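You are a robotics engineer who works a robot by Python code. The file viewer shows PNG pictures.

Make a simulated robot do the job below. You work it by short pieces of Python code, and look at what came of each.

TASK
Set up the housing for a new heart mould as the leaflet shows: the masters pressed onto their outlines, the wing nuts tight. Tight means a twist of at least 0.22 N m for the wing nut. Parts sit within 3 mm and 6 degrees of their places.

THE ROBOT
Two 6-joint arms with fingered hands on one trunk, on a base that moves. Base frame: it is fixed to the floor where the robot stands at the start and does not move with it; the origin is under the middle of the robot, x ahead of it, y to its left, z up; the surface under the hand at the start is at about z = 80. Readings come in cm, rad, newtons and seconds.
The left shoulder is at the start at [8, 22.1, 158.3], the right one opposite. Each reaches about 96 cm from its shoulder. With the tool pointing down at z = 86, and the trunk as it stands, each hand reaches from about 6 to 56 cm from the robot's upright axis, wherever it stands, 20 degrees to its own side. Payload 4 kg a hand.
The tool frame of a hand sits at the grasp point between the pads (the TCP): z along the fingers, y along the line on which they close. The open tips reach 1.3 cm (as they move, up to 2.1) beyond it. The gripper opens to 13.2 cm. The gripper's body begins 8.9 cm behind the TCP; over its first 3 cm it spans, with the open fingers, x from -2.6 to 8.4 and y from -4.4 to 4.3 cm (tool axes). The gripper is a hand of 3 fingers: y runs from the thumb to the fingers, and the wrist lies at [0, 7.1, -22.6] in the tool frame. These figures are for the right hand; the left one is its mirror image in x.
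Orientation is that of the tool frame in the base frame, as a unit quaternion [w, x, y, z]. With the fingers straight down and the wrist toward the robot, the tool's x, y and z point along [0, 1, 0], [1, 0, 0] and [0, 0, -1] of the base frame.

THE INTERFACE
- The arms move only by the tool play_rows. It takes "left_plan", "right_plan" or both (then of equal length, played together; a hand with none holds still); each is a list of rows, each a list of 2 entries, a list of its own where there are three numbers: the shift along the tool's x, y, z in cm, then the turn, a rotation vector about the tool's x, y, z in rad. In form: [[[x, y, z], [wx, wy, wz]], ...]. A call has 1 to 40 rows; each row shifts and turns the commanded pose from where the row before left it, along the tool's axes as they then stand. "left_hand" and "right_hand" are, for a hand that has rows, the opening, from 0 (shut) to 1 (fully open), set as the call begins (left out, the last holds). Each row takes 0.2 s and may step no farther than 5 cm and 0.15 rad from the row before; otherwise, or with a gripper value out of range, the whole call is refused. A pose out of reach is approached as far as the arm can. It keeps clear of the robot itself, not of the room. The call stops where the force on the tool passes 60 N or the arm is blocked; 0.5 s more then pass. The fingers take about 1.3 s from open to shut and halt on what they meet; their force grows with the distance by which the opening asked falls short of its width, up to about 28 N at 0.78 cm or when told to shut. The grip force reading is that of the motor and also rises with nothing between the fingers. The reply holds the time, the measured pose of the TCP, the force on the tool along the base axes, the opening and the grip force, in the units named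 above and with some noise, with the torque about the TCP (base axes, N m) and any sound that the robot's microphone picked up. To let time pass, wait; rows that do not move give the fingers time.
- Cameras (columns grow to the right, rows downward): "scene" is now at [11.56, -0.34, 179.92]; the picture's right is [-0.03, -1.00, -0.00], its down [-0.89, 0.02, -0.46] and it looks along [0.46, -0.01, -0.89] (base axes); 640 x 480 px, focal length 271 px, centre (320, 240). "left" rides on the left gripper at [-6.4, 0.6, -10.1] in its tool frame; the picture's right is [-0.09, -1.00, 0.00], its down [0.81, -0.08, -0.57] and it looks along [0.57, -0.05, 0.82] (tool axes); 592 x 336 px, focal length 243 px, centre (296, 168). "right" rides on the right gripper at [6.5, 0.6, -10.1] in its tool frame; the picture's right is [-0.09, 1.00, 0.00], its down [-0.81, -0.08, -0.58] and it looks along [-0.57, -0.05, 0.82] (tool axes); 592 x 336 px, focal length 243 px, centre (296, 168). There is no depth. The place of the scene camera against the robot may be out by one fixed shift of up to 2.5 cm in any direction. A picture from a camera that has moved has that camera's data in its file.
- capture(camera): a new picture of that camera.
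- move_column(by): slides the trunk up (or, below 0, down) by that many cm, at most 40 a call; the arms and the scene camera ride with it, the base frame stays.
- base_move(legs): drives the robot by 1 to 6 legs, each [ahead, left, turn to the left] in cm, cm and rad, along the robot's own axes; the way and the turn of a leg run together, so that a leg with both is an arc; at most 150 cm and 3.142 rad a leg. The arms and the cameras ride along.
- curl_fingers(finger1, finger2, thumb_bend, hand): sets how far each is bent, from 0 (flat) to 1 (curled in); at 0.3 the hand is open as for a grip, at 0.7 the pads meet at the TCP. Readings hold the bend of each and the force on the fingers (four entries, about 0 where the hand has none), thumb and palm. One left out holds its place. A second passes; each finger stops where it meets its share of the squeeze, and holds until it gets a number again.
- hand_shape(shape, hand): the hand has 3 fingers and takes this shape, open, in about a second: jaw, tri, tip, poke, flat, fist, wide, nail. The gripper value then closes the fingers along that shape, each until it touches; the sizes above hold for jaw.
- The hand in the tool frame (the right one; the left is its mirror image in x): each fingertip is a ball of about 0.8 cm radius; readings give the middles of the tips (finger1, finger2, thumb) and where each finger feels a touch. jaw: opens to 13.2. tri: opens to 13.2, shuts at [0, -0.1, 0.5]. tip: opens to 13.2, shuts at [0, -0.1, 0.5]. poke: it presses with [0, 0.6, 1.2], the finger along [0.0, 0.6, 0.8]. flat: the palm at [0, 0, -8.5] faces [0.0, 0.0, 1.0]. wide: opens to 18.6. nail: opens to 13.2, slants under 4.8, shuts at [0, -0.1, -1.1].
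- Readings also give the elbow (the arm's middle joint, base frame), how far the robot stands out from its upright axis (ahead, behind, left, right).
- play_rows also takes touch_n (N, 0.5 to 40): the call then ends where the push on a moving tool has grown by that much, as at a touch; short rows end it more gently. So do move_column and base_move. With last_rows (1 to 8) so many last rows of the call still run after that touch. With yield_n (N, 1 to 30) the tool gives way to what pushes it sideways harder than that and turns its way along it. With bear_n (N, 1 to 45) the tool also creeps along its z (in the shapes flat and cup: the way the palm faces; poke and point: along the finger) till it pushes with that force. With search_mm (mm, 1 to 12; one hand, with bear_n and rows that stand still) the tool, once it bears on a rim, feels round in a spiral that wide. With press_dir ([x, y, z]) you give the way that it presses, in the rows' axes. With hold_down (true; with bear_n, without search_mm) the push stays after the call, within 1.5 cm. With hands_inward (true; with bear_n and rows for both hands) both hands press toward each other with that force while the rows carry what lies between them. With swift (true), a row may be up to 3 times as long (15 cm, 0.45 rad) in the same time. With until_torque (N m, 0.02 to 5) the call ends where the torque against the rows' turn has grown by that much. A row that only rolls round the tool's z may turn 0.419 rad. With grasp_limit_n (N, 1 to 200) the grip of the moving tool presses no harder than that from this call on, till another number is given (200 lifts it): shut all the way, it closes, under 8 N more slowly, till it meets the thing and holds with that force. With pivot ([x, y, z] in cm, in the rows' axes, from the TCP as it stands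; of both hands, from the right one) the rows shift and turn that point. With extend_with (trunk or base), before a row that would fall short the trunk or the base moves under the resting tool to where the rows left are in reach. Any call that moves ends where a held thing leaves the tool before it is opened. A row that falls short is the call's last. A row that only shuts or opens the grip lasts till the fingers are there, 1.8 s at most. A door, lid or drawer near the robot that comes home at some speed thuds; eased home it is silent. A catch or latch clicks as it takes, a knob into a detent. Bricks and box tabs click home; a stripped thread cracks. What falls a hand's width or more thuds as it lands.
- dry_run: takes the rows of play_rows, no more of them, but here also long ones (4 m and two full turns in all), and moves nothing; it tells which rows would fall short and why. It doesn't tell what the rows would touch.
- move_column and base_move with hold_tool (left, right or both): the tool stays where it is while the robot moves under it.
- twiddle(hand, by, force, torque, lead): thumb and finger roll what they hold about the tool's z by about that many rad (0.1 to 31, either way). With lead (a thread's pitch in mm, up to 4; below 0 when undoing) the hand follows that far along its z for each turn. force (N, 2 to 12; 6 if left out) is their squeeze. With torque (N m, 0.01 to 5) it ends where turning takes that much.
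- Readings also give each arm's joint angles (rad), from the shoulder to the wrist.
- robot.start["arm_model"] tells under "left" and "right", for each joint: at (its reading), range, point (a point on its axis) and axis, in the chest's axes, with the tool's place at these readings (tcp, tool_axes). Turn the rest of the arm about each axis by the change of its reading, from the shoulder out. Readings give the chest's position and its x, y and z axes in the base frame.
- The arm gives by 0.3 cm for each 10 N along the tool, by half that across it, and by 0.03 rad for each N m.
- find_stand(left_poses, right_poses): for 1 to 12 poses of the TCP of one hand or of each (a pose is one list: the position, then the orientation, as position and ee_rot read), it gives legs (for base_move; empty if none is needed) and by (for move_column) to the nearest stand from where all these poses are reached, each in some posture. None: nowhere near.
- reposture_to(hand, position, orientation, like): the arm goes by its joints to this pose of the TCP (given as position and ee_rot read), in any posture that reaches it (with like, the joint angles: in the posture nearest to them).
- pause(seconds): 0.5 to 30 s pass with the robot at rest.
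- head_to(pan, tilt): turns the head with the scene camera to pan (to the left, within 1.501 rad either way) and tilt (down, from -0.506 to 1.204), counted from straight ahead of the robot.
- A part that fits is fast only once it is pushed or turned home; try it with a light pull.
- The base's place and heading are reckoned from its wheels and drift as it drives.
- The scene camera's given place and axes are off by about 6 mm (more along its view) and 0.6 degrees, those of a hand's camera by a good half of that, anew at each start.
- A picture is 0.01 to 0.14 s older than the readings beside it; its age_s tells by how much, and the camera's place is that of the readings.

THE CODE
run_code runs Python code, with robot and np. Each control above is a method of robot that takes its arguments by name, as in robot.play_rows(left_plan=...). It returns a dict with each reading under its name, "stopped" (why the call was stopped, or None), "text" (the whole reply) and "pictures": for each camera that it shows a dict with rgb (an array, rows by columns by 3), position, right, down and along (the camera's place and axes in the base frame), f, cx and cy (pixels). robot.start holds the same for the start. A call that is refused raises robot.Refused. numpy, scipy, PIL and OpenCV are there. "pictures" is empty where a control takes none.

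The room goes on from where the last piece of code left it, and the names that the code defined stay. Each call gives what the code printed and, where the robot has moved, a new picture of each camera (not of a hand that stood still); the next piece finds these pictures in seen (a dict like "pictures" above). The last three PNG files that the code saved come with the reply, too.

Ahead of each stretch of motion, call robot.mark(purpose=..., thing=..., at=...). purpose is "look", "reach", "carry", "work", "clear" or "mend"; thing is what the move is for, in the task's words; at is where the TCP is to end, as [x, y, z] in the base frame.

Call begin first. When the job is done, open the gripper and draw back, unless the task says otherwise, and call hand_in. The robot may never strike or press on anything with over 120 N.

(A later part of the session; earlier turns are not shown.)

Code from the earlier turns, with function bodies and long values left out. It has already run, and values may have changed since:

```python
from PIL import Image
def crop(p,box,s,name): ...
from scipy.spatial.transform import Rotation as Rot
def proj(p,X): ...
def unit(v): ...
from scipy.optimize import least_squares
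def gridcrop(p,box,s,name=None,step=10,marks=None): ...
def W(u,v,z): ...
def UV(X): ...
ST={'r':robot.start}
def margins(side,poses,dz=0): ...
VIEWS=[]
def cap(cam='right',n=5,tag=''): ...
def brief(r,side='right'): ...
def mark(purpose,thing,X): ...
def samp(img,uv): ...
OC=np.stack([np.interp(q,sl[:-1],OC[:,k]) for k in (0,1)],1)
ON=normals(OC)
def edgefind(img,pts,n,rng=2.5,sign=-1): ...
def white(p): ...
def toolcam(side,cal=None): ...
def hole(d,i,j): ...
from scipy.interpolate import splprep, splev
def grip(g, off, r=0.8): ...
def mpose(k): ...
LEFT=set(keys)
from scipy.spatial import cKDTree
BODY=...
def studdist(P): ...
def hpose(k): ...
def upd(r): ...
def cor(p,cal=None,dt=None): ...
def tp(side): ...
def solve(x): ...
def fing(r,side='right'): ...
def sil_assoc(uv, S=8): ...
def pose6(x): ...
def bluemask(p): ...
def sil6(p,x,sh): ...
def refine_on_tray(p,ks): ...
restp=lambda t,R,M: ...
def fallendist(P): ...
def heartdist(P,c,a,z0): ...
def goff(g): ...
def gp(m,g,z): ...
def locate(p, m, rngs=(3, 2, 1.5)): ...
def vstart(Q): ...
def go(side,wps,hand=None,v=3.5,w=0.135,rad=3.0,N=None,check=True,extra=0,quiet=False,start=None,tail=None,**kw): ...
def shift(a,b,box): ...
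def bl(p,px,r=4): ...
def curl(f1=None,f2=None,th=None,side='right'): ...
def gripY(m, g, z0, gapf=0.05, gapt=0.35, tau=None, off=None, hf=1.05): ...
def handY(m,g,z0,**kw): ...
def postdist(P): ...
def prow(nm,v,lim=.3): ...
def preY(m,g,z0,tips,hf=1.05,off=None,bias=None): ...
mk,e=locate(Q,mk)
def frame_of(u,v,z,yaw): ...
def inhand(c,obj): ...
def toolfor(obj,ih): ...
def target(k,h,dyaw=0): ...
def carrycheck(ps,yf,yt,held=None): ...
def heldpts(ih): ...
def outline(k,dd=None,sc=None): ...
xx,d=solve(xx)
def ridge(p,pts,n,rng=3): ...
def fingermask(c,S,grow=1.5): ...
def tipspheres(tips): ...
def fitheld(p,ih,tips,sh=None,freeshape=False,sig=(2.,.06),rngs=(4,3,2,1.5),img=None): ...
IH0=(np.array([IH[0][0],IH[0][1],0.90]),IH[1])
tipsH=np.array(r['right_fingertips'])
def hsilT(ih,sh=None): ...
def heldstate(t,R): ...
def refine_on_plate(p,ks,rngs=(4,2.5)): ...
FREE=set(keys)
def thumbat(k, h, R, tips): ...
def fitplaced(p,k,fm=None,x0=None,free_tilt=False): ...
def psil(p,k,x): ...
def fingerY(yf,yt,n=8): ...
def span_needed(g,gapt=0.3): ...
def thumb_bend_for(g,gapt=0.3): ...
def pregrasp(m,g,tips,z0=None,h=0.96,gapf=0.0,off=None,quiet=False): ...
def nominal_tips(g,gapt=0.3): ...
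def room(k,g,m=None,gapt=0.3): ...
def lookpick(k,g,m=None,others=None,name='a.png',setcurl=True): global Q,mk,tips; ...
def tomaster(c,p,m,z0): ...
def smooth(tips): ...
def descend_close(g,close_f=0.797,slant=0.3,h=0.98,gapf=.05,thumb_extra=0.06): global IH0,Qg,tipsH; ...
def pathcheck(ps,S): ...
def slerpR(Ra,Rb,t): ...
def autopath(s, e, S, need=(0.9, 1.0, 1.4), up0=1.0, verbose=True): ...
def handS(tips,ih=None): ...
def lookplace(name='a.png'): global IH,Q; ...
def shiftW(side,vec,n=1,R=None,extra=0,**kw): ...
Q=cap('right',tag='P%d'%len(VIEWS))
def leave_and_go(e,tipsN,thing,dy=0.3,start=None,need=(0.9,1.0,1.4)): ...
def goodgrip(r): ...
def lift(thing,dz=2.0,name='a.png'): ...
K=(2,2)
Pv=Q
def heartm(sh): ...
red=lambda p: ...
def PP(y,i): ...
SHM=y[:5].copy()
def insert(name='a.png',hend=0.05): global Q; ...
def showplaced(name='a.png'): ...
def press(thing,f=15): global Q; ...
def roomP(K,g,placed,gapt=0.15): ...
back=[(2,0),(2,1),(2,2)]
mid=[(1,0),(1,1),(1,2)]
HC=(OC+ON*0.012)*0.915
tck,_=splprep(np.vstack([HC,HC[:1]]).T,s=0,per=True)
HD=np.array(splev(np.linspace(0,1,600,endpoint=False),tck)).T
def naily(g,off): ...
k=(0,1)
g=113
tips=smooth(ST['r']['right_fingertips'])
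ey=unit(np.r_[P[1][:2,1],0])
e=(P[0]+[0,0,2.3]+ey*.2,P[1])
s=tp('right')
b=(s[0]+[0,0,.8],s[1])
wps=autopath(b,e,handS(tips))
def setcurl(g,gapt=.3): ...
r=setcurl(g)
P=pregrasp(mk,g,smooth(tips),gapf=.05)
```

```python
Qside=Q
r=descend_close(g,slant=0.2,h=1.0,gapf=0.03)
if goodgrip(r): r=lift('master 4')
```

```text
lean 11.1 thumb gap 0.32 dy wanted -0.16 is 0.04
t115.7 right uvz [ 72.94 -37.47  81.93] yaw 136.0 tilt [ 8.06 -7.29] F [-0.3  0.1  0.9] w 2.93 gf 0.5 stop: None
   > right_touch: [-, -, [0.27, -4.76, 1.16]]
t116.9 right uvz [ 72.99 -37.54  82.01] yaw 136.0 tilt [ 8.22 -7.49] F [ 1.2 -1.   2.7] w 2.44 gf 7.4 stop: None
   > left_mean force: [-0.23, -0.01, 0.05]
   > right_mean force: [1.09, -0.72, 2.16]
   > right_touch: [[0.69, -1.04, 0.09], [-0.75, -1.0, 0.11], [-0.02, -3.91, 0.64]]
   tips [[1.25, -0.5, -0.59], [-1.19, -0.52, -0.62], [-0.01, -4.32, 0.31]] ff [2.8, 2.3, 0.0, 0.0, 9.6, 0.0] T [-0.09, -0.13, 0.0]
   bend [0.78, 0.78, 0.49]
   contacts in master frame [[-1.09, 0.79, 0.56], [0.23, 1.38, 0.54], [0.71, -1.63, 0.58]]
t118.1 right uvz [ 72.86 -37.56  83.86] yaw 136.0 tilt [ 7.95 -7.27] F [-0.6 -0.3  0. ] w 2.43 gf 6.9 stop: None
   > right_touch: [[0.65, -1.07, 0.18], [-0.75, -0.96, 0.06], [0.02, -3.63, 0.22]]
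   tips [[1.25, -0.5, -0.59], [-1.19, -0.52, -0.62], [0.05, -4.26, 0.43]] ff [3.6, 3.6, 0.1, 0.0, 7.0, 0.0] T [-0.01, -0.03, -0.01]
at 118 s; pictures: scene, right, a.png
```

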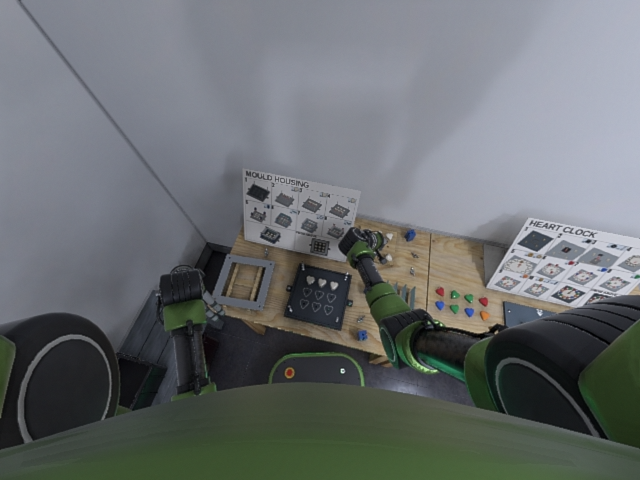

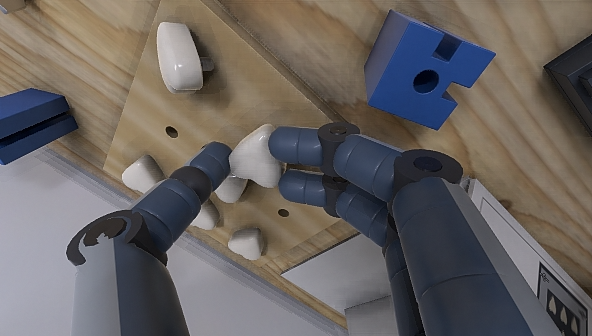

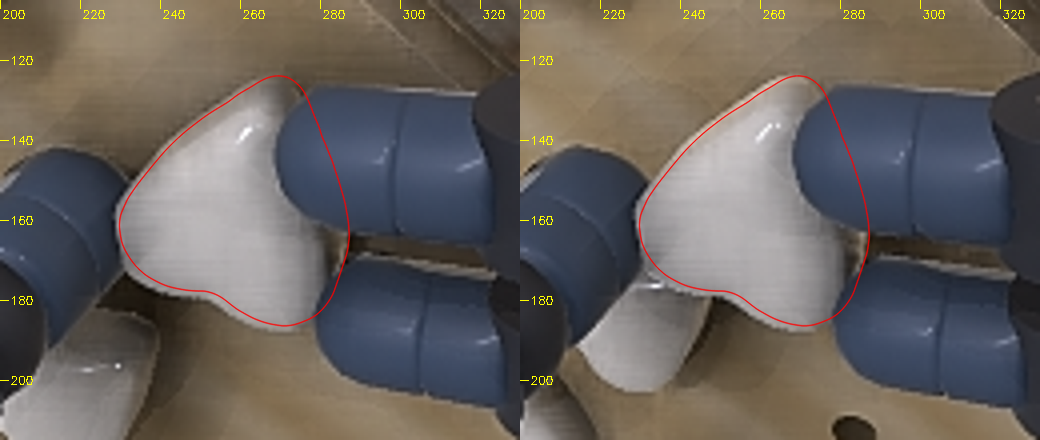

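```python
LEFT.discard(k); IH=IH0; K=(1,0)
def carry(thing):
    global Pv
    s=tp('right'); wps=autopath(s,target(K,3.0),handS(tipsH,IH))
    mark('carry',thing,target(K,0)[0])
    r=go('right',wps,v=3.0,rad=[2.5,5,2.5]); fing(r)
    lookplace(); Pv=Q; return r
def lookplace(name='a.png'):
    global Q,IH
    Q=cap('right',tag='P%d'%len(VIEWS)); refine_on_plate(Q,FREE); tH=np.array(ST['r']['right_fingertips'])
    IH,_,_=fitheld(Q,(IH0[0]+IH0[1][:,2]*0.12,IH0[1]),tH,rngs=(3,2,1.5),sig=(1.5,.07)); print(heldstate(*vstart(Q))); cq=cor(Q)
    gridcrop(Q,(200,80,330,215),4,name,step=20,marks=[proj(cq,hole(d,*K)),hsilT(IH)])
r=carry('master 4')
```

```text
path 30 cm, rows 12, clear [1.3 0.9 4.7] [[65.6, -33.0, 92.0], [62.5, -31.1, 92.0], [59.4, -29.2, 92.0], [52.1, -24.6, 85.1]]
t121.2 right uvz [ 52.29 -24.55  85.09] yaw 114.1 tilt [  4.69 -10.15] F [0.7 1.  0.3] w 2.43 gf 7.1 stop: None
   > right_touch: [[0.69, -1.14, 0.19], [-0.67, -0.94, 0.17], [0.0, -3.63, 0.34]]
   tips [[1.25, -0.5, -0.59], [-1.19, -0.52, -0.62], [0.05, -4.26, 0.43]] ff [3.4, 3.5, 0.0, 0.0, 6.9, 0.1] T [0.02, -0.04, -0.01]
plate fit: n 256 rms 0.12 dt [-0.01 -0.01 -0.12]
held: shift [-0.13 -0.02  0.17] rot [ 0.9 -0.6  0.7] rms 0.47 n 69  peg in tool [ 0.13 -2.08  0.58]
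('off', array([0.03, 0.07]), 'h 3.13', 'yaw 0.8', 'tilt', array([-0.4, -0.8]))
at 121 s; pictures: scene, right, a.png
```

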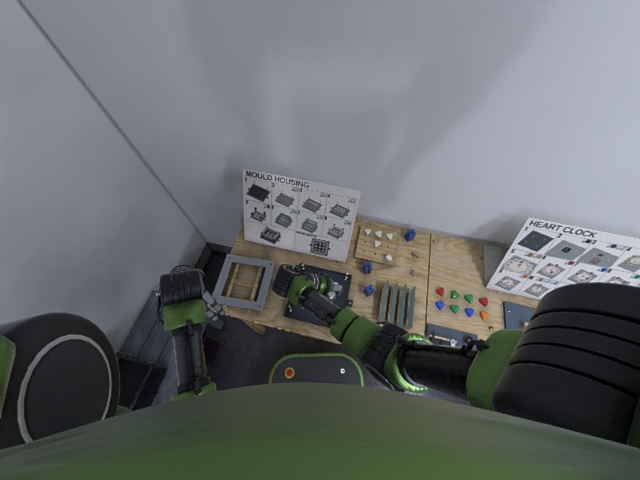

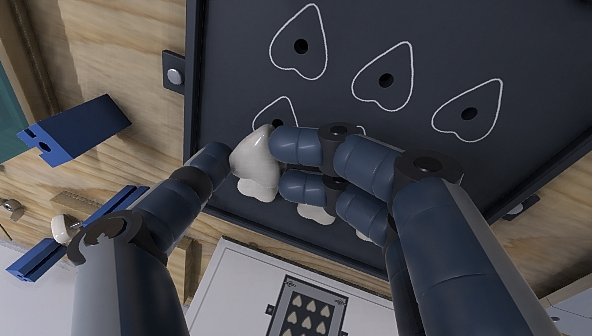

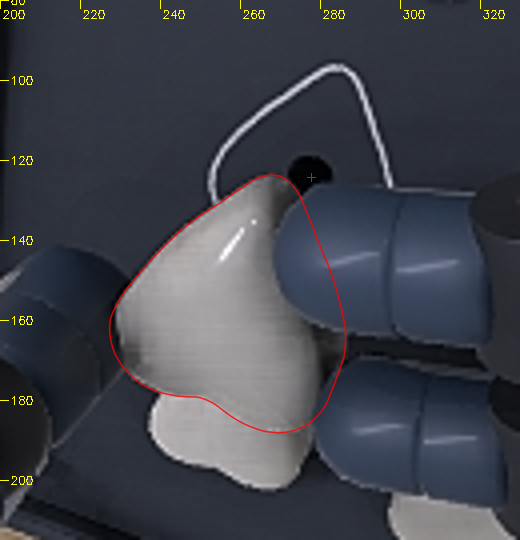

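```python
Ql=[p for p in VIEWS if p['tag'].startswith('L')][-1]
def fitheld2(ps,ih,tips,sig=(1.5,.07),rngs=(3,2,1.5,1.2)):
    c=toolcam('right'); fm=fingermask(c,tipspheres(tips),1); M=heartm(SHM); x=np.zeros(6)
    def P_(y): return ih[0]+ih[1]@y[:3],ih[1]@Rot.from_rotvec(y[3:6]).as_matrix()
    for rng in rngs:
        t,R=P_(x); uv=proj(c,t+M@R.T); k,n,_=sil_assoc(uv); pts=uv.reshape(-1,2)[k]; obs=[]
        for img,wt in ps:
            tt_,gs=edgefind(img,pts,n,rng); e=pts+n*tt_[:,None]; obs.append((e,wt*np.clip((gs-8)/20,0,1)*((samp(fm,e)+samp(fm,e-n))<.2)))
        def f(y):
            t,R=P_(y); uv=proj(c,t+M.reshape(-1,3)[k]@R.T)
            return np.concatenate([((uv-e)*n).sum(1)*w*.6 for e,w in obs]+[y[3:5]/np.radians(sig[0])*.3,y[2:3]/sig[1]*.3])
        o=least_squares(f,x,loss='cauchy',f_scale=.25); x=o.x
    print('held: shift',x[:3].round(2),'rot',np.degrees(x[3:]).round(1),'rms %.2f'%np.sqrt((o.fun[:-3]**2).sum()/sum(((w*.6)**2).sum() for e,w in obs)),'n',[int((w>0).sum()) for e,w in obs],'peg in tool',P_(x)[0].round(2))
    return P_(x)
pri=(IH0[0]+IH0[1][:,2]*0.2,IH0[1])
fitheld2([(white(Ql)*2,1)],pri,tipsH); fitheld2([(red(Q),1)],pri,tipsH); IH=fitheld2([(red(Q),1),(white(Ql)*2,.6)],pri,tipsH); print(heldstate(*vstart(Q)))
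r=insert()
```

```text
held: shift [-0.14 -0.03  0.08] rot [0.3 0.2 0.6] rms 0.29 n [58] peg in tool [ 0.14 -2.09  0.59]
held: shift [-0.18 -0.    0.14] rot [-0.1  0.3  0.6] rms 0.15 n [46] peg in tool [ 0.17 -2.05  0.52]
held: shift [-0.16 -0.01  0.11] rot [0.2 0.1 0.4] rms 0.24 n [44, 62] peg in tool [ 0.15 -2.07  0.55]
('off', array([-0.  ,  0.07]), 'h 3.15', 'yaw 0.5', 'tilt', array([ 0.3, -0.1]))
t123.8 right uvz [ 52.35 -24.5   82.78] yaw 113.5 tilt [  4.96 -10.18] F [-1.2 -1.7 -0.1] w 2.43 gf 7.1 stop: stopped in row 11 (right hand): the force on the tool changed by as much as was asked; the commanded pose now lies on the row's line, as far along as the tool got
   > right_touch: [[0.68, -1.06, 0.12], [-0.77, -0.99, 0.12], [-0.05, -3.53, 0.24]]
   > stopped in row 11 (right hand): the force on the tool changed by as much as was asked; the commanded pose now lies on the row's line, as far along as the tool got
   tips [[1.25, -0.5, -0.59], [-1.19, -0.52, -0.62], [0.05, -4.26, 0.43]] ff [3.7, 2.7, 0.0, 0.0, 7.0, 0.2] T [0.01, -0.02, -0.04]
plate fit: n 215 rms 0.15 dt [-0.03 -0.03 -0.17]
('off', array([0.03, 0.1 ]), 'h 0.79', 'yaw 0.0', 'tilt', array([-0.1, -0.1]))
at 124 s; pictures: scene, right, a.png
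```

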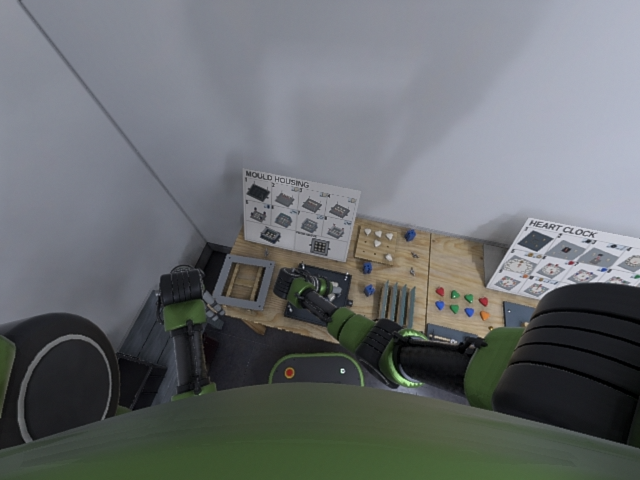

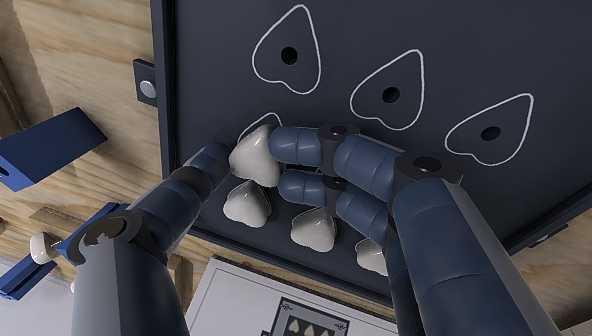

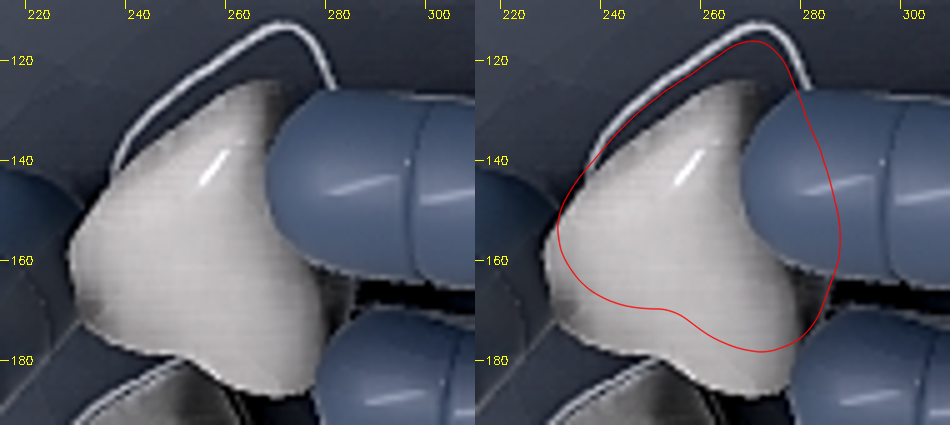

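```python
def resume(corr,hend=0.05):
    global Q
    t,R=vstart(Q); h=(t+R@IH[0])[2]-d['plate'][2]; c_=W(corr[0],corr[1],0)
    r=go('right',[(t+c_,R)],start=(t,R),tail=([0,0,hend-h],0.14),touch_n=4.0); fing(r)
    Q=cap('right',tag='P%d'%len(VIEWS)); refine_on_plate(Q,FREE-{K}); print(heldstate(*vstart(Q))); showplaced(); return r
r=resume((-0.06,-0.11))
```

```text
t126.2 right uvz [ 52.27 -24.75  82.05] yaw 113.4 tilt [  5.07 -10.07] F [-0.5  4.2  0.7] w 2.42 gf 6.7 stop: None
   > right_touch: [[0.71, -1.01, 0.21], [-0.72, -0.93, 0.27], [-0.02, -3.65, 0.3]]
   tips [[1.25, -0.5, -0.59], [-1.19, -0.52, -0.62], [-0.07, -4.26, 0.38]] ff [3.5, 5.4, 0.0, 0.1, 6.2, 0.0] T [-0.03, 0.01, 0.06]
plate fit: n 214 rms 0.21 dt [-0.06  0.05 -0.08]
('off', array([-0.06, -0.07]), 'h 0.15', 'yaw -0.1', 'tilt', array([-0.2, -0.2]))
at 126 s; pictures: scene, right, a.png
```

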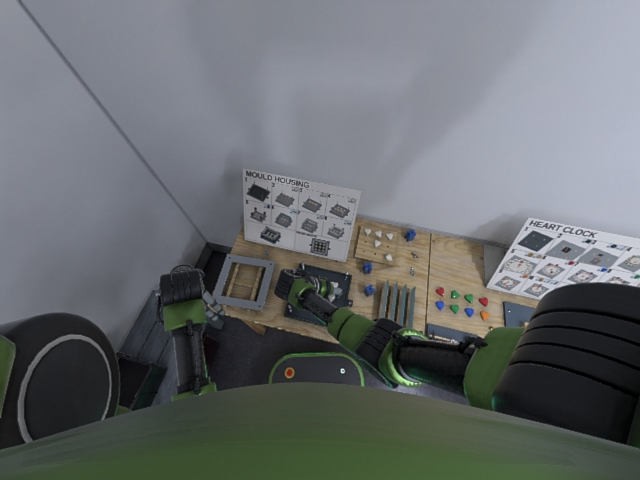

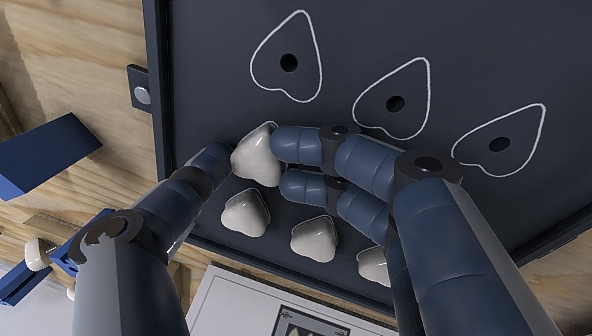

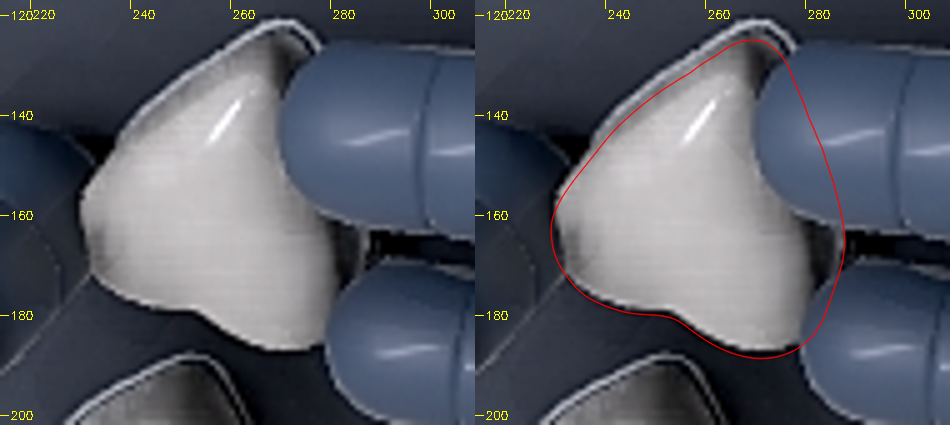

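```python
r=shiftW('right',W(0.02,0.12,0),n=1,extra=1); fing(r)
Q=cap('right',tag='P%d'%len(VIEWS)); refine_on_plate(Q,FREE-{K}); IH=fitheld2([(red(Q),1)],IH,tipsH,rngs=(1.5,1.2,1.0),sig=(1.5,.04)); print(heldstate(*vstart(Q))); showplaced()
```

```text
t126.6 right uvz [ 52.22 -24.7   82.01] yaw 113.5 tilt [  5.08 -10.12] F [0.8 0.4 3. ] w 2.42 gf 7.6 stop: None
   > right_touch: [[0.73, -1.13, 0.24], [-0.64, -0.93, 0.1], [0.06, -3.81, 0.55]]
   tips [[1.25, -0.5, -0.59], [-1.19, -0.52, -0.62], [-0.07, -4.26, 0.38]] ff [3.2, 3.8, 0.0, 0.1, 8.5, 0.0] T [-0.09, -0.07, 0.02]
plate fit: n 213 rms 0.14 dt [ 0.01  0.03 -0.08]
held: shift [-0.23  0.04  0.18] rot [-0.5  3.6  1. ] rms 0.26 n [63] peg in tool [ 0.35 -1.98  0.35]
('off', array([-0.29, -0.02]), 'h 0.29', 'yaw 1.1', 'tilt', array([3.4, 0.4]))
at 127 s; pictures: scene, a.png
```

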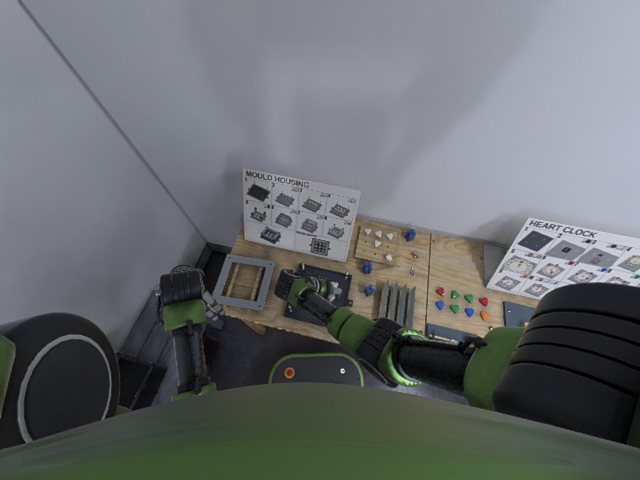

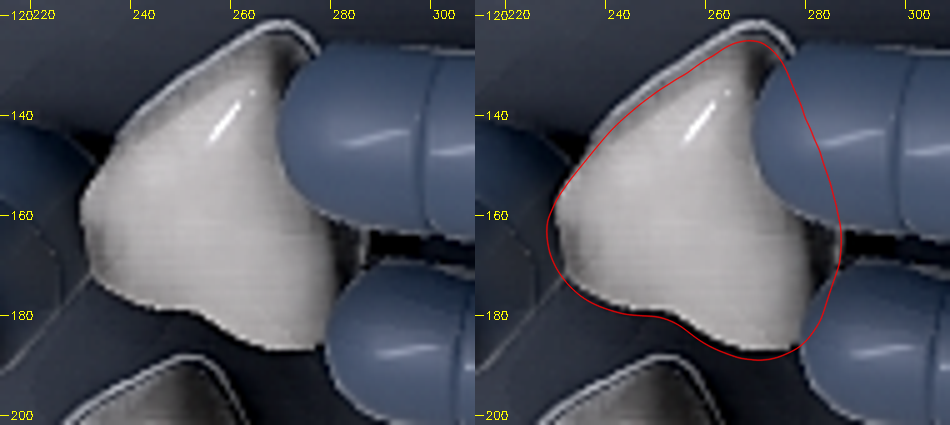

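```python
r=press('master 4')
```

```text
t128.2 right uvz [ 52.28 -24.59  81.92] yaw 113.3 tilt [  5.32 -11.  ] F [-0.6  1.5  2.2] w 2.55 gf 5.1 stop: stopped in row 6 (right hand): the force on the tool changed by as much as was asked; the commanded pose now lies on the row's line, as far along as the tool got
   > right_touch: [-, [-0.7, -1.01, 0.19], [0.12, -4.02, 0.6]]
   > heard: snap
   > stopped in row 6 (right hand): the force on the tool changed by as much as was asked; the commanded pose now lies on the row's line, as far along as the tool got
   tips [[1.2, -0.58, -0.64], [-1.19, -0.52, -0.62], [-0.01, -4.35, 0.39]] ff [0.3, 4.1, 0.0, 0.0, 5.7, 0.0] T [-0.09, -0.04, 0.06]
plate fit: n 212 rms 0.15 dt [ 0.01 -0.02 -0.14]
('off', array([-0.25,  0.03]), 'h 0.17', 'yaw 0.7', 'tilt', array([3.1, 1.3]))
at 128 s; pictures: scene, a.png
```

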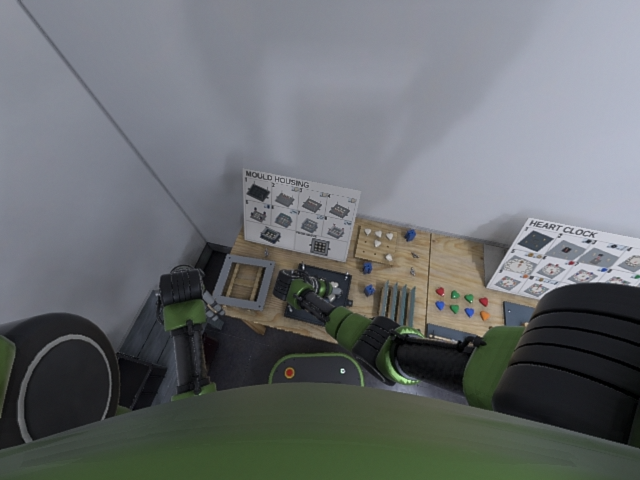

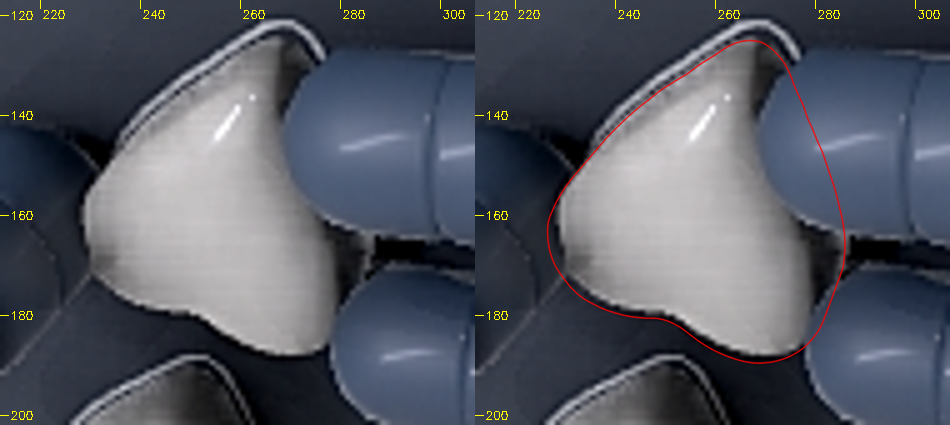

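```python
FREE.discard(K)
k=(1,1)
for g in (160,164,167,170): print(g,room(k,g),roomP((1,1),g,back+[(1,0)],gapt=-.05))
mark('clear','master 4',tp('right')[0]+[0,0,2])
r=curl(0.765,0.765,0.455)
g=166; tips=smooth(r['right_fingertips']); P=pregrasp(mpose(k),g,nominal_tips(g)); ey=unit(np.r_[P[1][:2,1],0])
r=leave_and_go((P[0]+[0,0,2.3]+ey*.3,P[1]),tips,'master 5',dy=.2); fing(r)
if r['stopped'] is None:
    r=setcurl(g); lookpick(k,g,setcurl=False); P=pregrasp(mk,g,smooth(tips),gapf=.05); print(UV(P[0]-cor(Q)['t']).round(2))
```

```text
160 ({(2, 1): 0.47}, [0.83]) ({(2, 1): 0.38}, [0.66], [0.6])
164 ({(2, 1): 0.33}, [0.87]) ({(2, 1): 0.28}, [0.71], [0.65])
167 ({(2, 1): 0.24}, [0.89]) ({(2, 1): 0.23}, [0.75], [0.69])
170 ({(2, 1): 0.17}, [0.91]) ({(2, 1): 0.15}, [0.79], [0.74])
t129.6 right uvz [ 52.18 -24.65  82.1 ] yaw 113.3 tilt [  5.22 -10.36] F [ 0.7 -0.6  4.9] w 3.3 gf 2.4 stop: None
   > left_mean force: [-0.19, 0.18, -0.08]
   > right_mean force: [0.44, 0.26, 3.43]
   > right_touch: [[1.2, -0.14, 0.46], [-1.13, -0.19, 0.41], -]
   tips [[1.18, -0.43, -0.27], [-1.23, -0.26, -0.29], [-0.06, -5.02, 0.4]] ff [2.8, 2.0, 0.0, 0.1, 0.1, 0.0] T [-0.03, -0.01, 0.05]
   bend [0.77, 0.76, 0.46]
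lean 11.1 thumb gap 0.30 dy wanted 0.15 is 0.00
path 33 cm, rows 13, clear [1.2 3.4 4.8] [[60.8, -29.3, 91.0], [64.5, -31.3, 91.0], [68.3, -33.4, 91.0], [77.0, -38.2, 84.3]]
t130.6 right uvz [ 52.22 -24.49  82.53] yaw 113.3 tilt [  5.09 -10.39] F [0.4 0.3 0.5] w 3.43 gf 0.1 stop: stopped in row 3 (right hand): the held thing left the tool; the commanded pose is now the measured one
   > stopped in row 3 (right hand): the held thing left the tool; the commanded pose is now the measured one
   tips [[1.19, -0.24, -0.21], [-1.23, -0.17, -0.19], [-0.06, -5.02, 0.4]] ff [0.1, 0.1, 0.0, 0.1, 0.0, 0.0] T [-0.01, 0.0, 0.03]
at 131 s; pictures: scene, right
```

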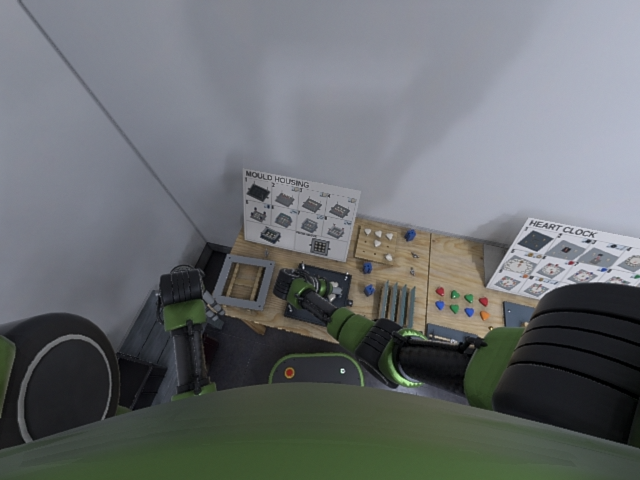

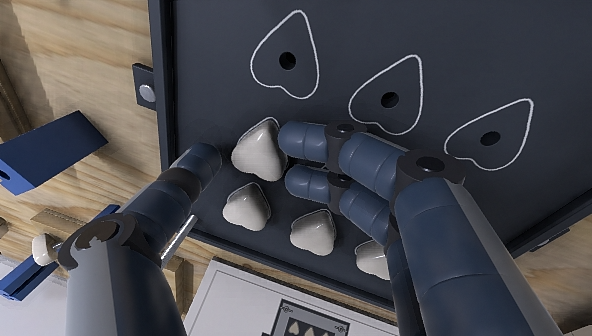

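```python
def goto_hover(k,g,thing,up=1.6):
    P=pregrasp(mpose(k),g,nominal_tips(g),quiet=True); ey=unit(np.r_[P[1][:2,1],0]); e=(P[0]+[0,0,2.3]+ey*.25,P[1])
    s=tp('right'); b=(s[0]+[0,0,up],s[1]); wps=[b]+autopath(b,e,handS(smooth(ST['r']['right_fingertips'])))
    mark('reach',thing,P[0]); return go('right',wps,v=3.0,rad=[1,2.5,5,2.5])
r=goto_hover(k,g,'master 5')
r=setcurl(g); lookpick(k,g,setcurl=False); P=pregrasp(mk,g,smooth(tips),gapf=.05); print(UV(P[0]-cor(Q)['t']).round(2))
```

```text
path 33 cm, rows 13, clear [1.1 3.3 4.8] [[60.9, -29.3, 91.0], [64.6, -31.4, 91.0], [68.3, -33.4, 91.0], [77.0, -38.2, 84.3]]
t134.5 right uvz [ 76.82 -38.12  84.33] yaw 153.8 tilt [ 9.57 -4.75] F [ 0.8 -0.1 -0.9] w 3.44 gf 0.1 stop: None
t135.4 right uvz [ 76.8  -38.12  84.34] yaw 153.8 tilt [ 9.56 -4.75] F [ 0.4 -0.5 -0.9] w 2.8 gf 0.0 stop: None
   > left_mean force: [0.04, -0.16, 0.45]
   > right_mean force: [0.17, 0.33, -0.2]
   tips [[1.29, -0.56, -0.54], [-1.13, -0.43, -0.36], [0.0, -4.64, 0.37]] ff [0.0, 0.0, 0.1, 0.1, 0.0, 0.1] T [-0.01, -0.01, 0.0]
   bend [0.78, 0.77, 0.48]
dt [ 0.12  0.02 -0.14] master off [-0.02  0.02] turn -13.0 (was -12.5) n [45, 16, 72, 72]
lean 11.5 thumb gap 0.33 dy wanted 0.15 is -0.13
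[ 0.17 -0.13 -2.23]
at 135 s; pictures: scene, right, a.png
```

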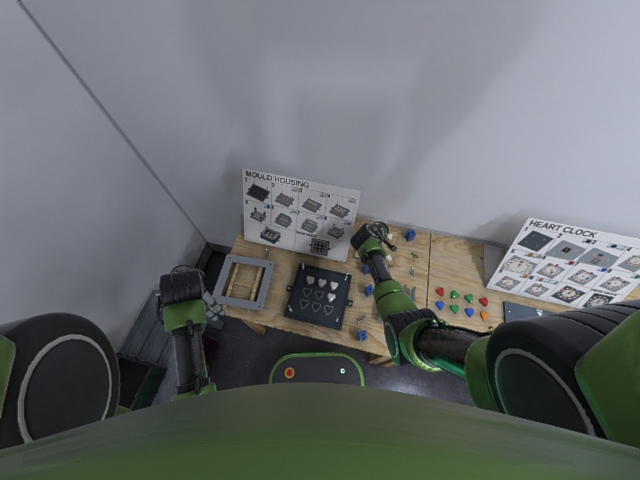

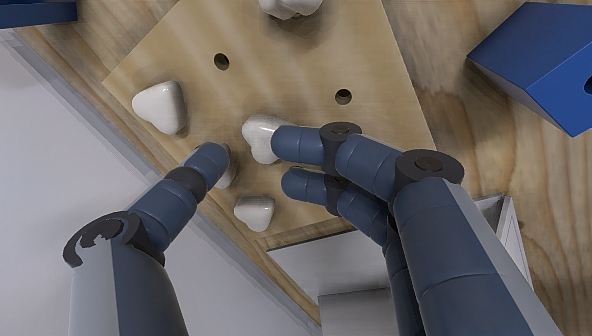

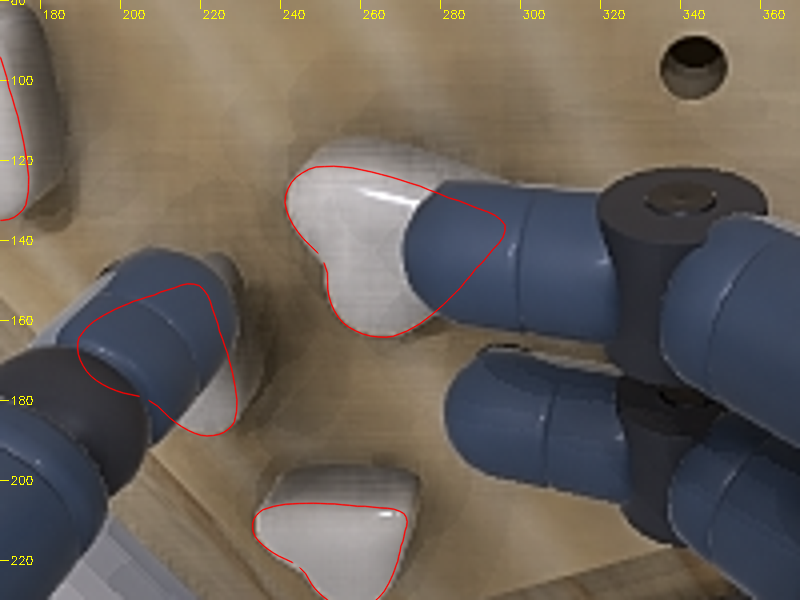

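```python
_goff=goff
def goff(g): return np.interp(g,[50,70,90,105,120,130,155,163,168,180,192,197,205,230,240],[0,0,0.1,0,0,-.15,-.15,-.27,-.23,0,.23,.27,.15,.15,0])
print([round(float(a[0]),2) for a in grip(g,goff(g))[0]],[round(float(a[1])) for a in grip(g,goff(g))[0]],np.round(naily(g,goff(g)),2))
r=descend_close(g,slant=0.25,h=1.02,gapf=0.08)
if goodgrip(r): r=lift('master 5')
Ql=VIEWS[-1]; ih=fitheld2([(white(Ql)*2,1)],(IH0[0]+IH0[1][:,2]*0.18,IH0[1]),tipsH)
def gnow(ih): y=ih[1].T@np.array([0,1,0]); return np.degrees(np.arctan2(y[1],y[0]))%360
print('grip angle',gnow(ih))
```

```text
[1.54, 1.7, -2.18] [-71, 40, 11] [0.63 1.07]
lean 11.5 thumb gap 0.35 dy wanted -0.17 is -0.13
t137.4 right uvz [ 77.07 -38.42  82.28] yaw 153.1 tilt [10.59 -5.08] F [ 0.4  0.1 -0.3] w 2.8 gf 0.1 stop: None
t138.4 right uvz [ 77.11 -38.39  82.29] yaw 153.1 tilt [10.6  -5.07] F [ 1.1 -0.8  0.1] w 2.11 gf 8.3 stop: None
   > left_mean force: [-0.06, -0.02, -0.42]
   > right_mean force: [-0.22, 0.32, -0.02]
   > right_touch: [[0.73, -1.09, 0.11], [-0.71, -0.79, 0.32], [0.08, -3.24, 0.42]]
   tips [[1.2, -0.59, -0.55], [-1.13, -0.41, -0.47], [-0.02, -3.82, 0.44]] ff [3.8, 5.7, 0.0, 0.0, 7.2, 0.0] T [0.02, -0.02, 0.03]
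   bend [0.78, 0.77, 0.52]
   contacts in master frame [[-1.21, -0.7, 0.59], [-1.11, 0.76, 0.33], [1.05, -0.59, 0.73]]
t139.6 right uvz [ 77.09 -38.49  84.27] yaw 153.2 tilt [10.48 -5.15] F [-0.1 -0.1 -0.2] w 2.06 gf 8.2 stop: None
   > right_touch: [[0.63, -1.18, 0.14], [-0.72, -0.76, 0.29], [0.04, -3.22, 0.36]]
   tips [[1.15, -0.67, -0.72], [-1.13, -0.41, -0.47], [0.03, -3.79, 0.41]] ff [4.5, 5.6, 0.1, 0.0, 7.3, 0.0] T [0.01, 0.02, 0.01]
held: shift [-0.23 -0.16 -0.14] rot [-1.4  0.9 -1.4] rms 0.18 n [52] peg in tool [-0.02 -1.78  0.82]
grip angle 167.15240915803395
at 140 s; pictures: scene, right, a.png
```

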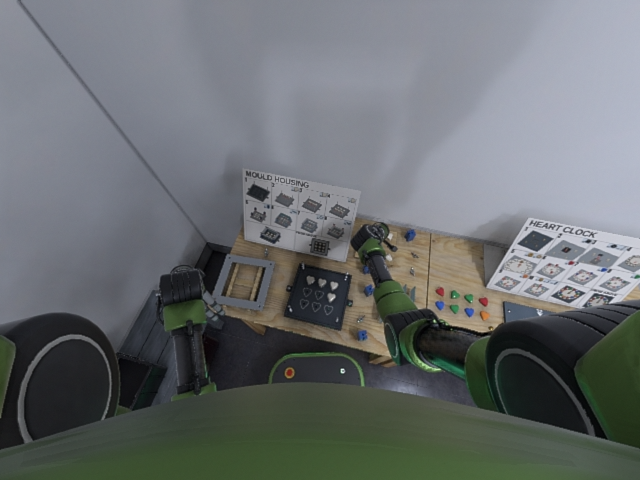

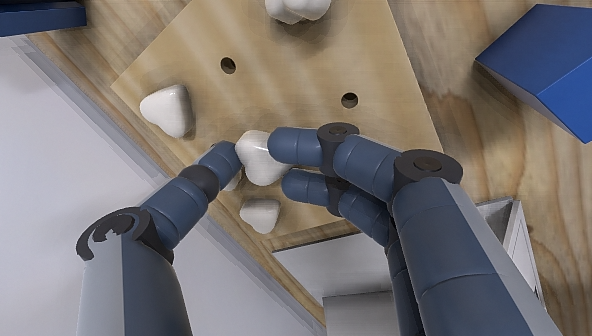

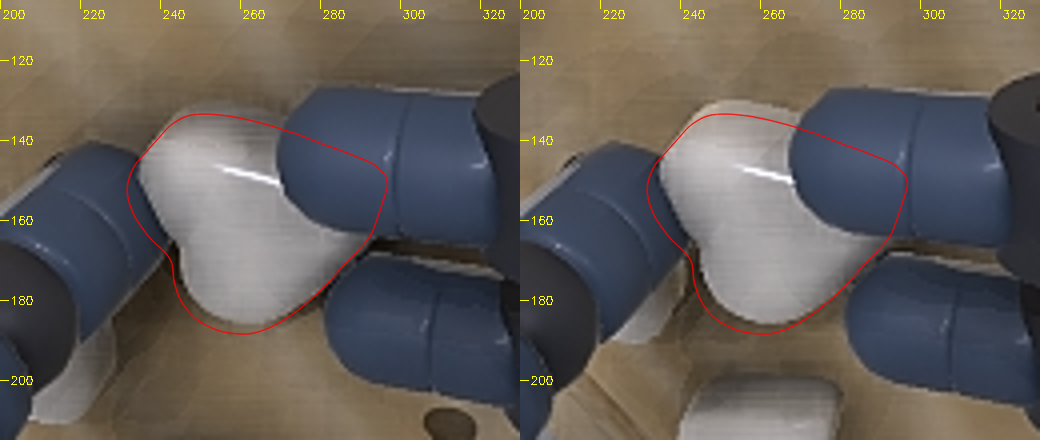

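```python
LEFT.discard(k); IH=ih; IH0=ih; K=(1,1)
def lookplace(name='a.png'):
    global Q,IH
    Q=cap('right',tag='P%d'%len(VIEWS)); refine_on_plate(Q,FREE); tH=np.array(ST['r']['right_fingertips'])
    fitheld2([(red(Q),1)],IH0,tH); IH=fitheld2([(red(Q),1),(white(Ql)*2,.5)],IH0,tH); print(heldstate(*vstart(Q))); cq=cor(Q)
    gridcrop(Q,(200,80,330,215),4,name,step=20,marks=[proj(cq,hole(d,*K)),hsilT(IH)])
r=carry('master 5')
```

```text
path 34 cm, rows 13, clear [1.  3.4 2.6] [[71.9, -35.2, 88.0], [65.7, -27.6, 88.0], [56.2, -25.1, 88.0], [51.0, -21.8, 85.1]]
t142.7 right uvz [ 51.09 -21.51  84.84] yaw 167.9 tilt [12.58 -0.72] F [-0.7  0.6  0.1] w 2.01 gf 7.8 stop: None
   > right_touch: [[0.65, -1.12, 0.25], [-0.73, -0.76, 0.31], [0.11, -3.07, 0.53]]
   tips [[1.2, -0.6, -0.59], [-1.23, -0.3, -0.53], [0.03, -3.79, 0.43]] ff [4.7, 5.2, 0.0, 0.0, 6.9, 0.0] T [0.01, 0.01, 0.0]
plate fit: n 140 rms 0.14 dt [-0.1   0.01 -0.02]
held: shift [-0.07 -0.02 -0.07] rot [-3.4  0.2 -0.6] rms 0.18 n [60] peg in tool [ 0.01 -1.71  0.87]
held: shift [-0.07 -0.03 -0.05] rot [-3.5  0.6 -0.2] rms 0.42 n [64, 62] peg in tool [ 0.02 -1.71  0.86]
('off', array([-0.1 ,  0.28]), 'h 2.67', 'yaw -0.6', 'tilt', array([0.4, 3.5]))
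at 143 s; pictures: scene, right, a.png
```

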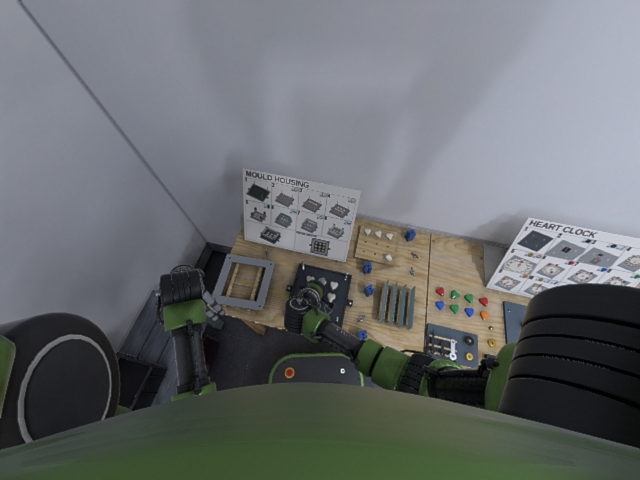

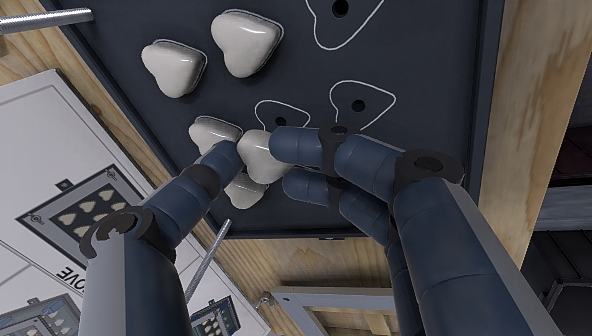

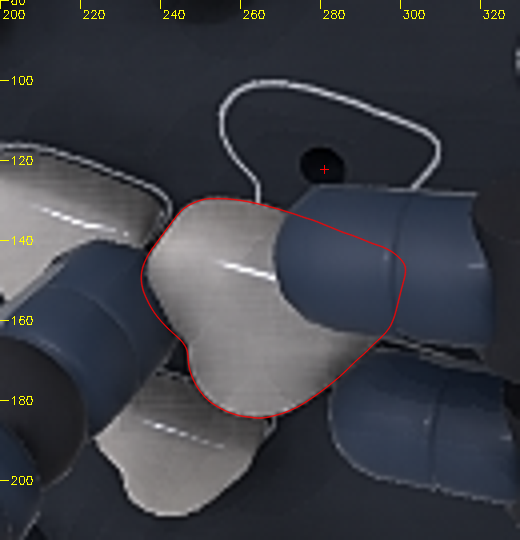

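```python
tipsH=np.array(ST['r']['right_fingertips'])
IH=fitheld2([(red(Q),1)],IH,tipsH,sig=(2.,.06)); print(heldstate(*vstart(Q)),gnow(IH))
r=insert(hend=0.1)
```

```text
held: shift [-0.01  0.01 -0.01] rot [ 0.1 -0.  -0.4] rms 0.18 n [59] peg in tool [ 0.01 -1.7   0.87]
('off', array([-0.11,  0.29]), 'h 2.66', 'yaw -1.0', 'tilt', array([0.4, 3.4])) 167.00119813471687
t145.4 right uvz [ 51.28 -21.89  82.48] yaw 168.0 tilt [12.73  2.71] F [-1.5 -0.5  0.7] w 2.04 gf 9.5 stop: None
   > right_touch: [[0.74, -1.05, 0.26], [-0.74, -0.71, 0.4], [0.13, -3.08, 0.54]]
   tips [[1.2, -0.6, -0.59], [-1.19, -0.29, -0.42], [0.03, -3.79, 0.43]] ff [6.2, 5.5, 0.0, 0.0, 6.6, 0.0] T [0.0, 0.02, -0.03]
plate fit: n 112 rms 0.16 dt [-0.14  0.04 -0.05]
('off', array([ 0.05, -0.  ]), 'h 0.26', 'yaw -0.1', 'tilt', array([0.2, 0.1]))
at 145 s; pictures: scene, right, a.png
```

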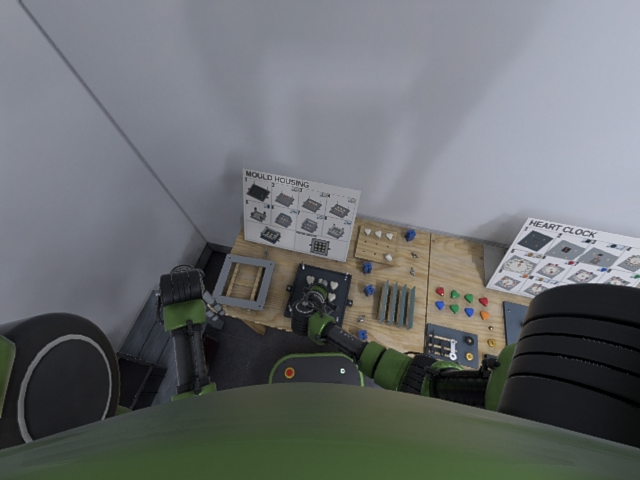

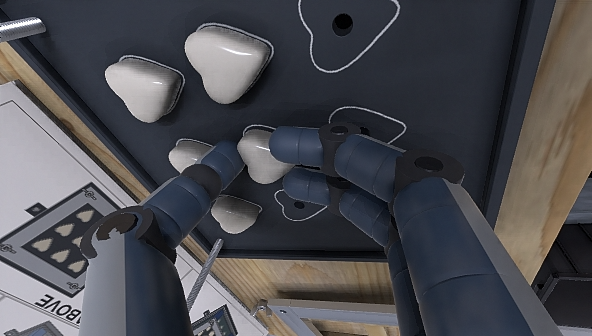

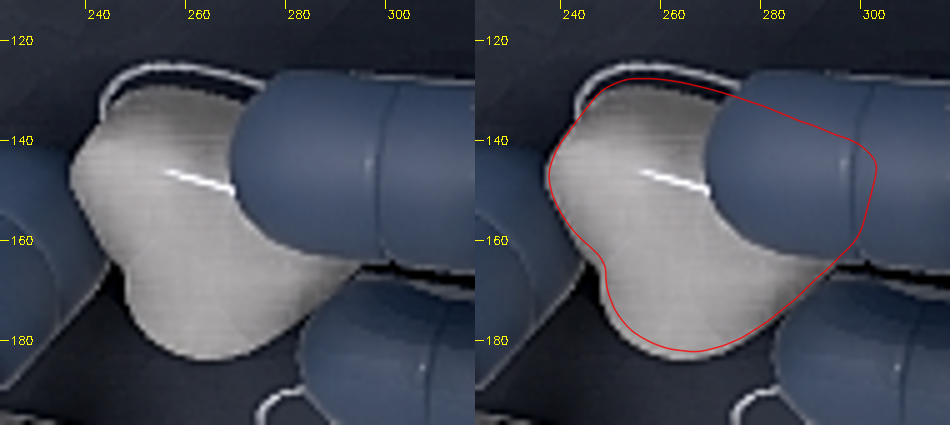

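```python
def press(thing,f=15,corr=(0,0)):
    global Q
    p0,R0_=tp('right'); mark('work',thing,p0-[0,0,.2])
    rows=[[[float(x) for x in R0_.T@(np.array([0,0,-.2])+(W(*corr,0) if i==0 else 0))],[0,0,0]] for i in range(9)]
    r=upd(robot.play_rows(right_plan=rows,touch_n=f)); brief(r); fing(r)
    Q=cap('right',tag='P%d'%len(VIEWS)); refine_on_plate(Q,FREE-{K}); showplaced(); return r
def showplaced(name='a.png',dz=0.0):
    B_=dict(Q); B_['rgb']=np.clip((Q['rgb']/255.)**.7*300-30,0,255).astype(np.uint8)
    c_=proj(cor(Q),hole(d,*K)).astype(int); box=(c_[0]-50,c_[1]-35,c_[0]+45,c_[1]+50)
    a=gridcrop(B_,box,4.5,step=20); b=gridcrop(B_,box,4.5,step=20,marks=[psil(Q,K,[0,0,dz,0])])
    Image.fromarray(np.hstack([a,b])).save(name)
r=press('master 5',corr=(-.05,0))
```

```text
t147.1 right uvz [ 51.19 -21.77  82.21] yaw 167.9 tilt [12.93  2.44] F [-2.1 -2.4  3.6] w 2.07 gf 9.6 stop: stopped in row 6 (right hand): the force on the tool changed by as much as was asked; the commanded pose now lies on the row's line, as far along as the tool got
   > right_touch: [[0.69, -1.07, 0.01], [-0.74, -0.71, 0.33], [0.08, -3.09, 0.41]]
   > heard: snap
   > stopped in row 6 (right hand): the force on the tool changed by as much as was asked; the commanded pose now lies on the row's line, as far along as the tool got
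   tips [[1.26, -0.61, -0.71], [-1.26, -0.26, -0.54], [-0.01, -3.86, 0.41]] ff [8.5, 5.1, 0.1, 0.1, 5.3, 0.0] T [0.02, -0.02, -0.05]
plate fit: n 118 rms 0.22 dt [-0.06 -0.09 -0.05]
at 147 s; pictures: scene, a.png
```

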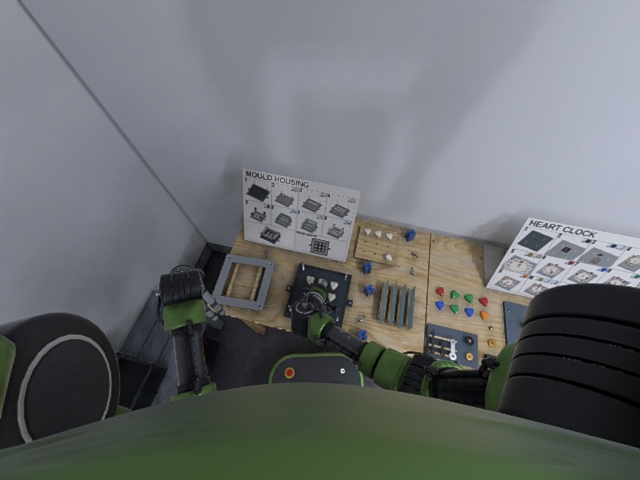

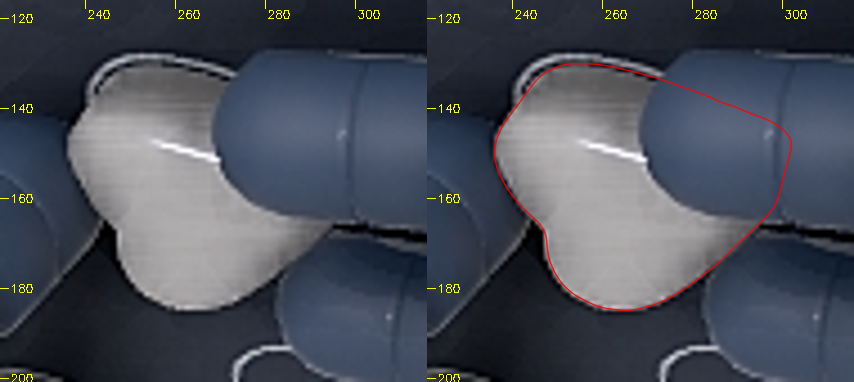

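```python
import inspect
p=robot.capture(camera='scene')['pictures']['scene']; crop(p,(160,100,480,340),3,'a.png')
p=robot.capture(camera='right')['pictures']['right']; crop(p,(0,0,592,336),2,'b.png')
```

```text
at 147 s; pictures: a.png, b.png
```

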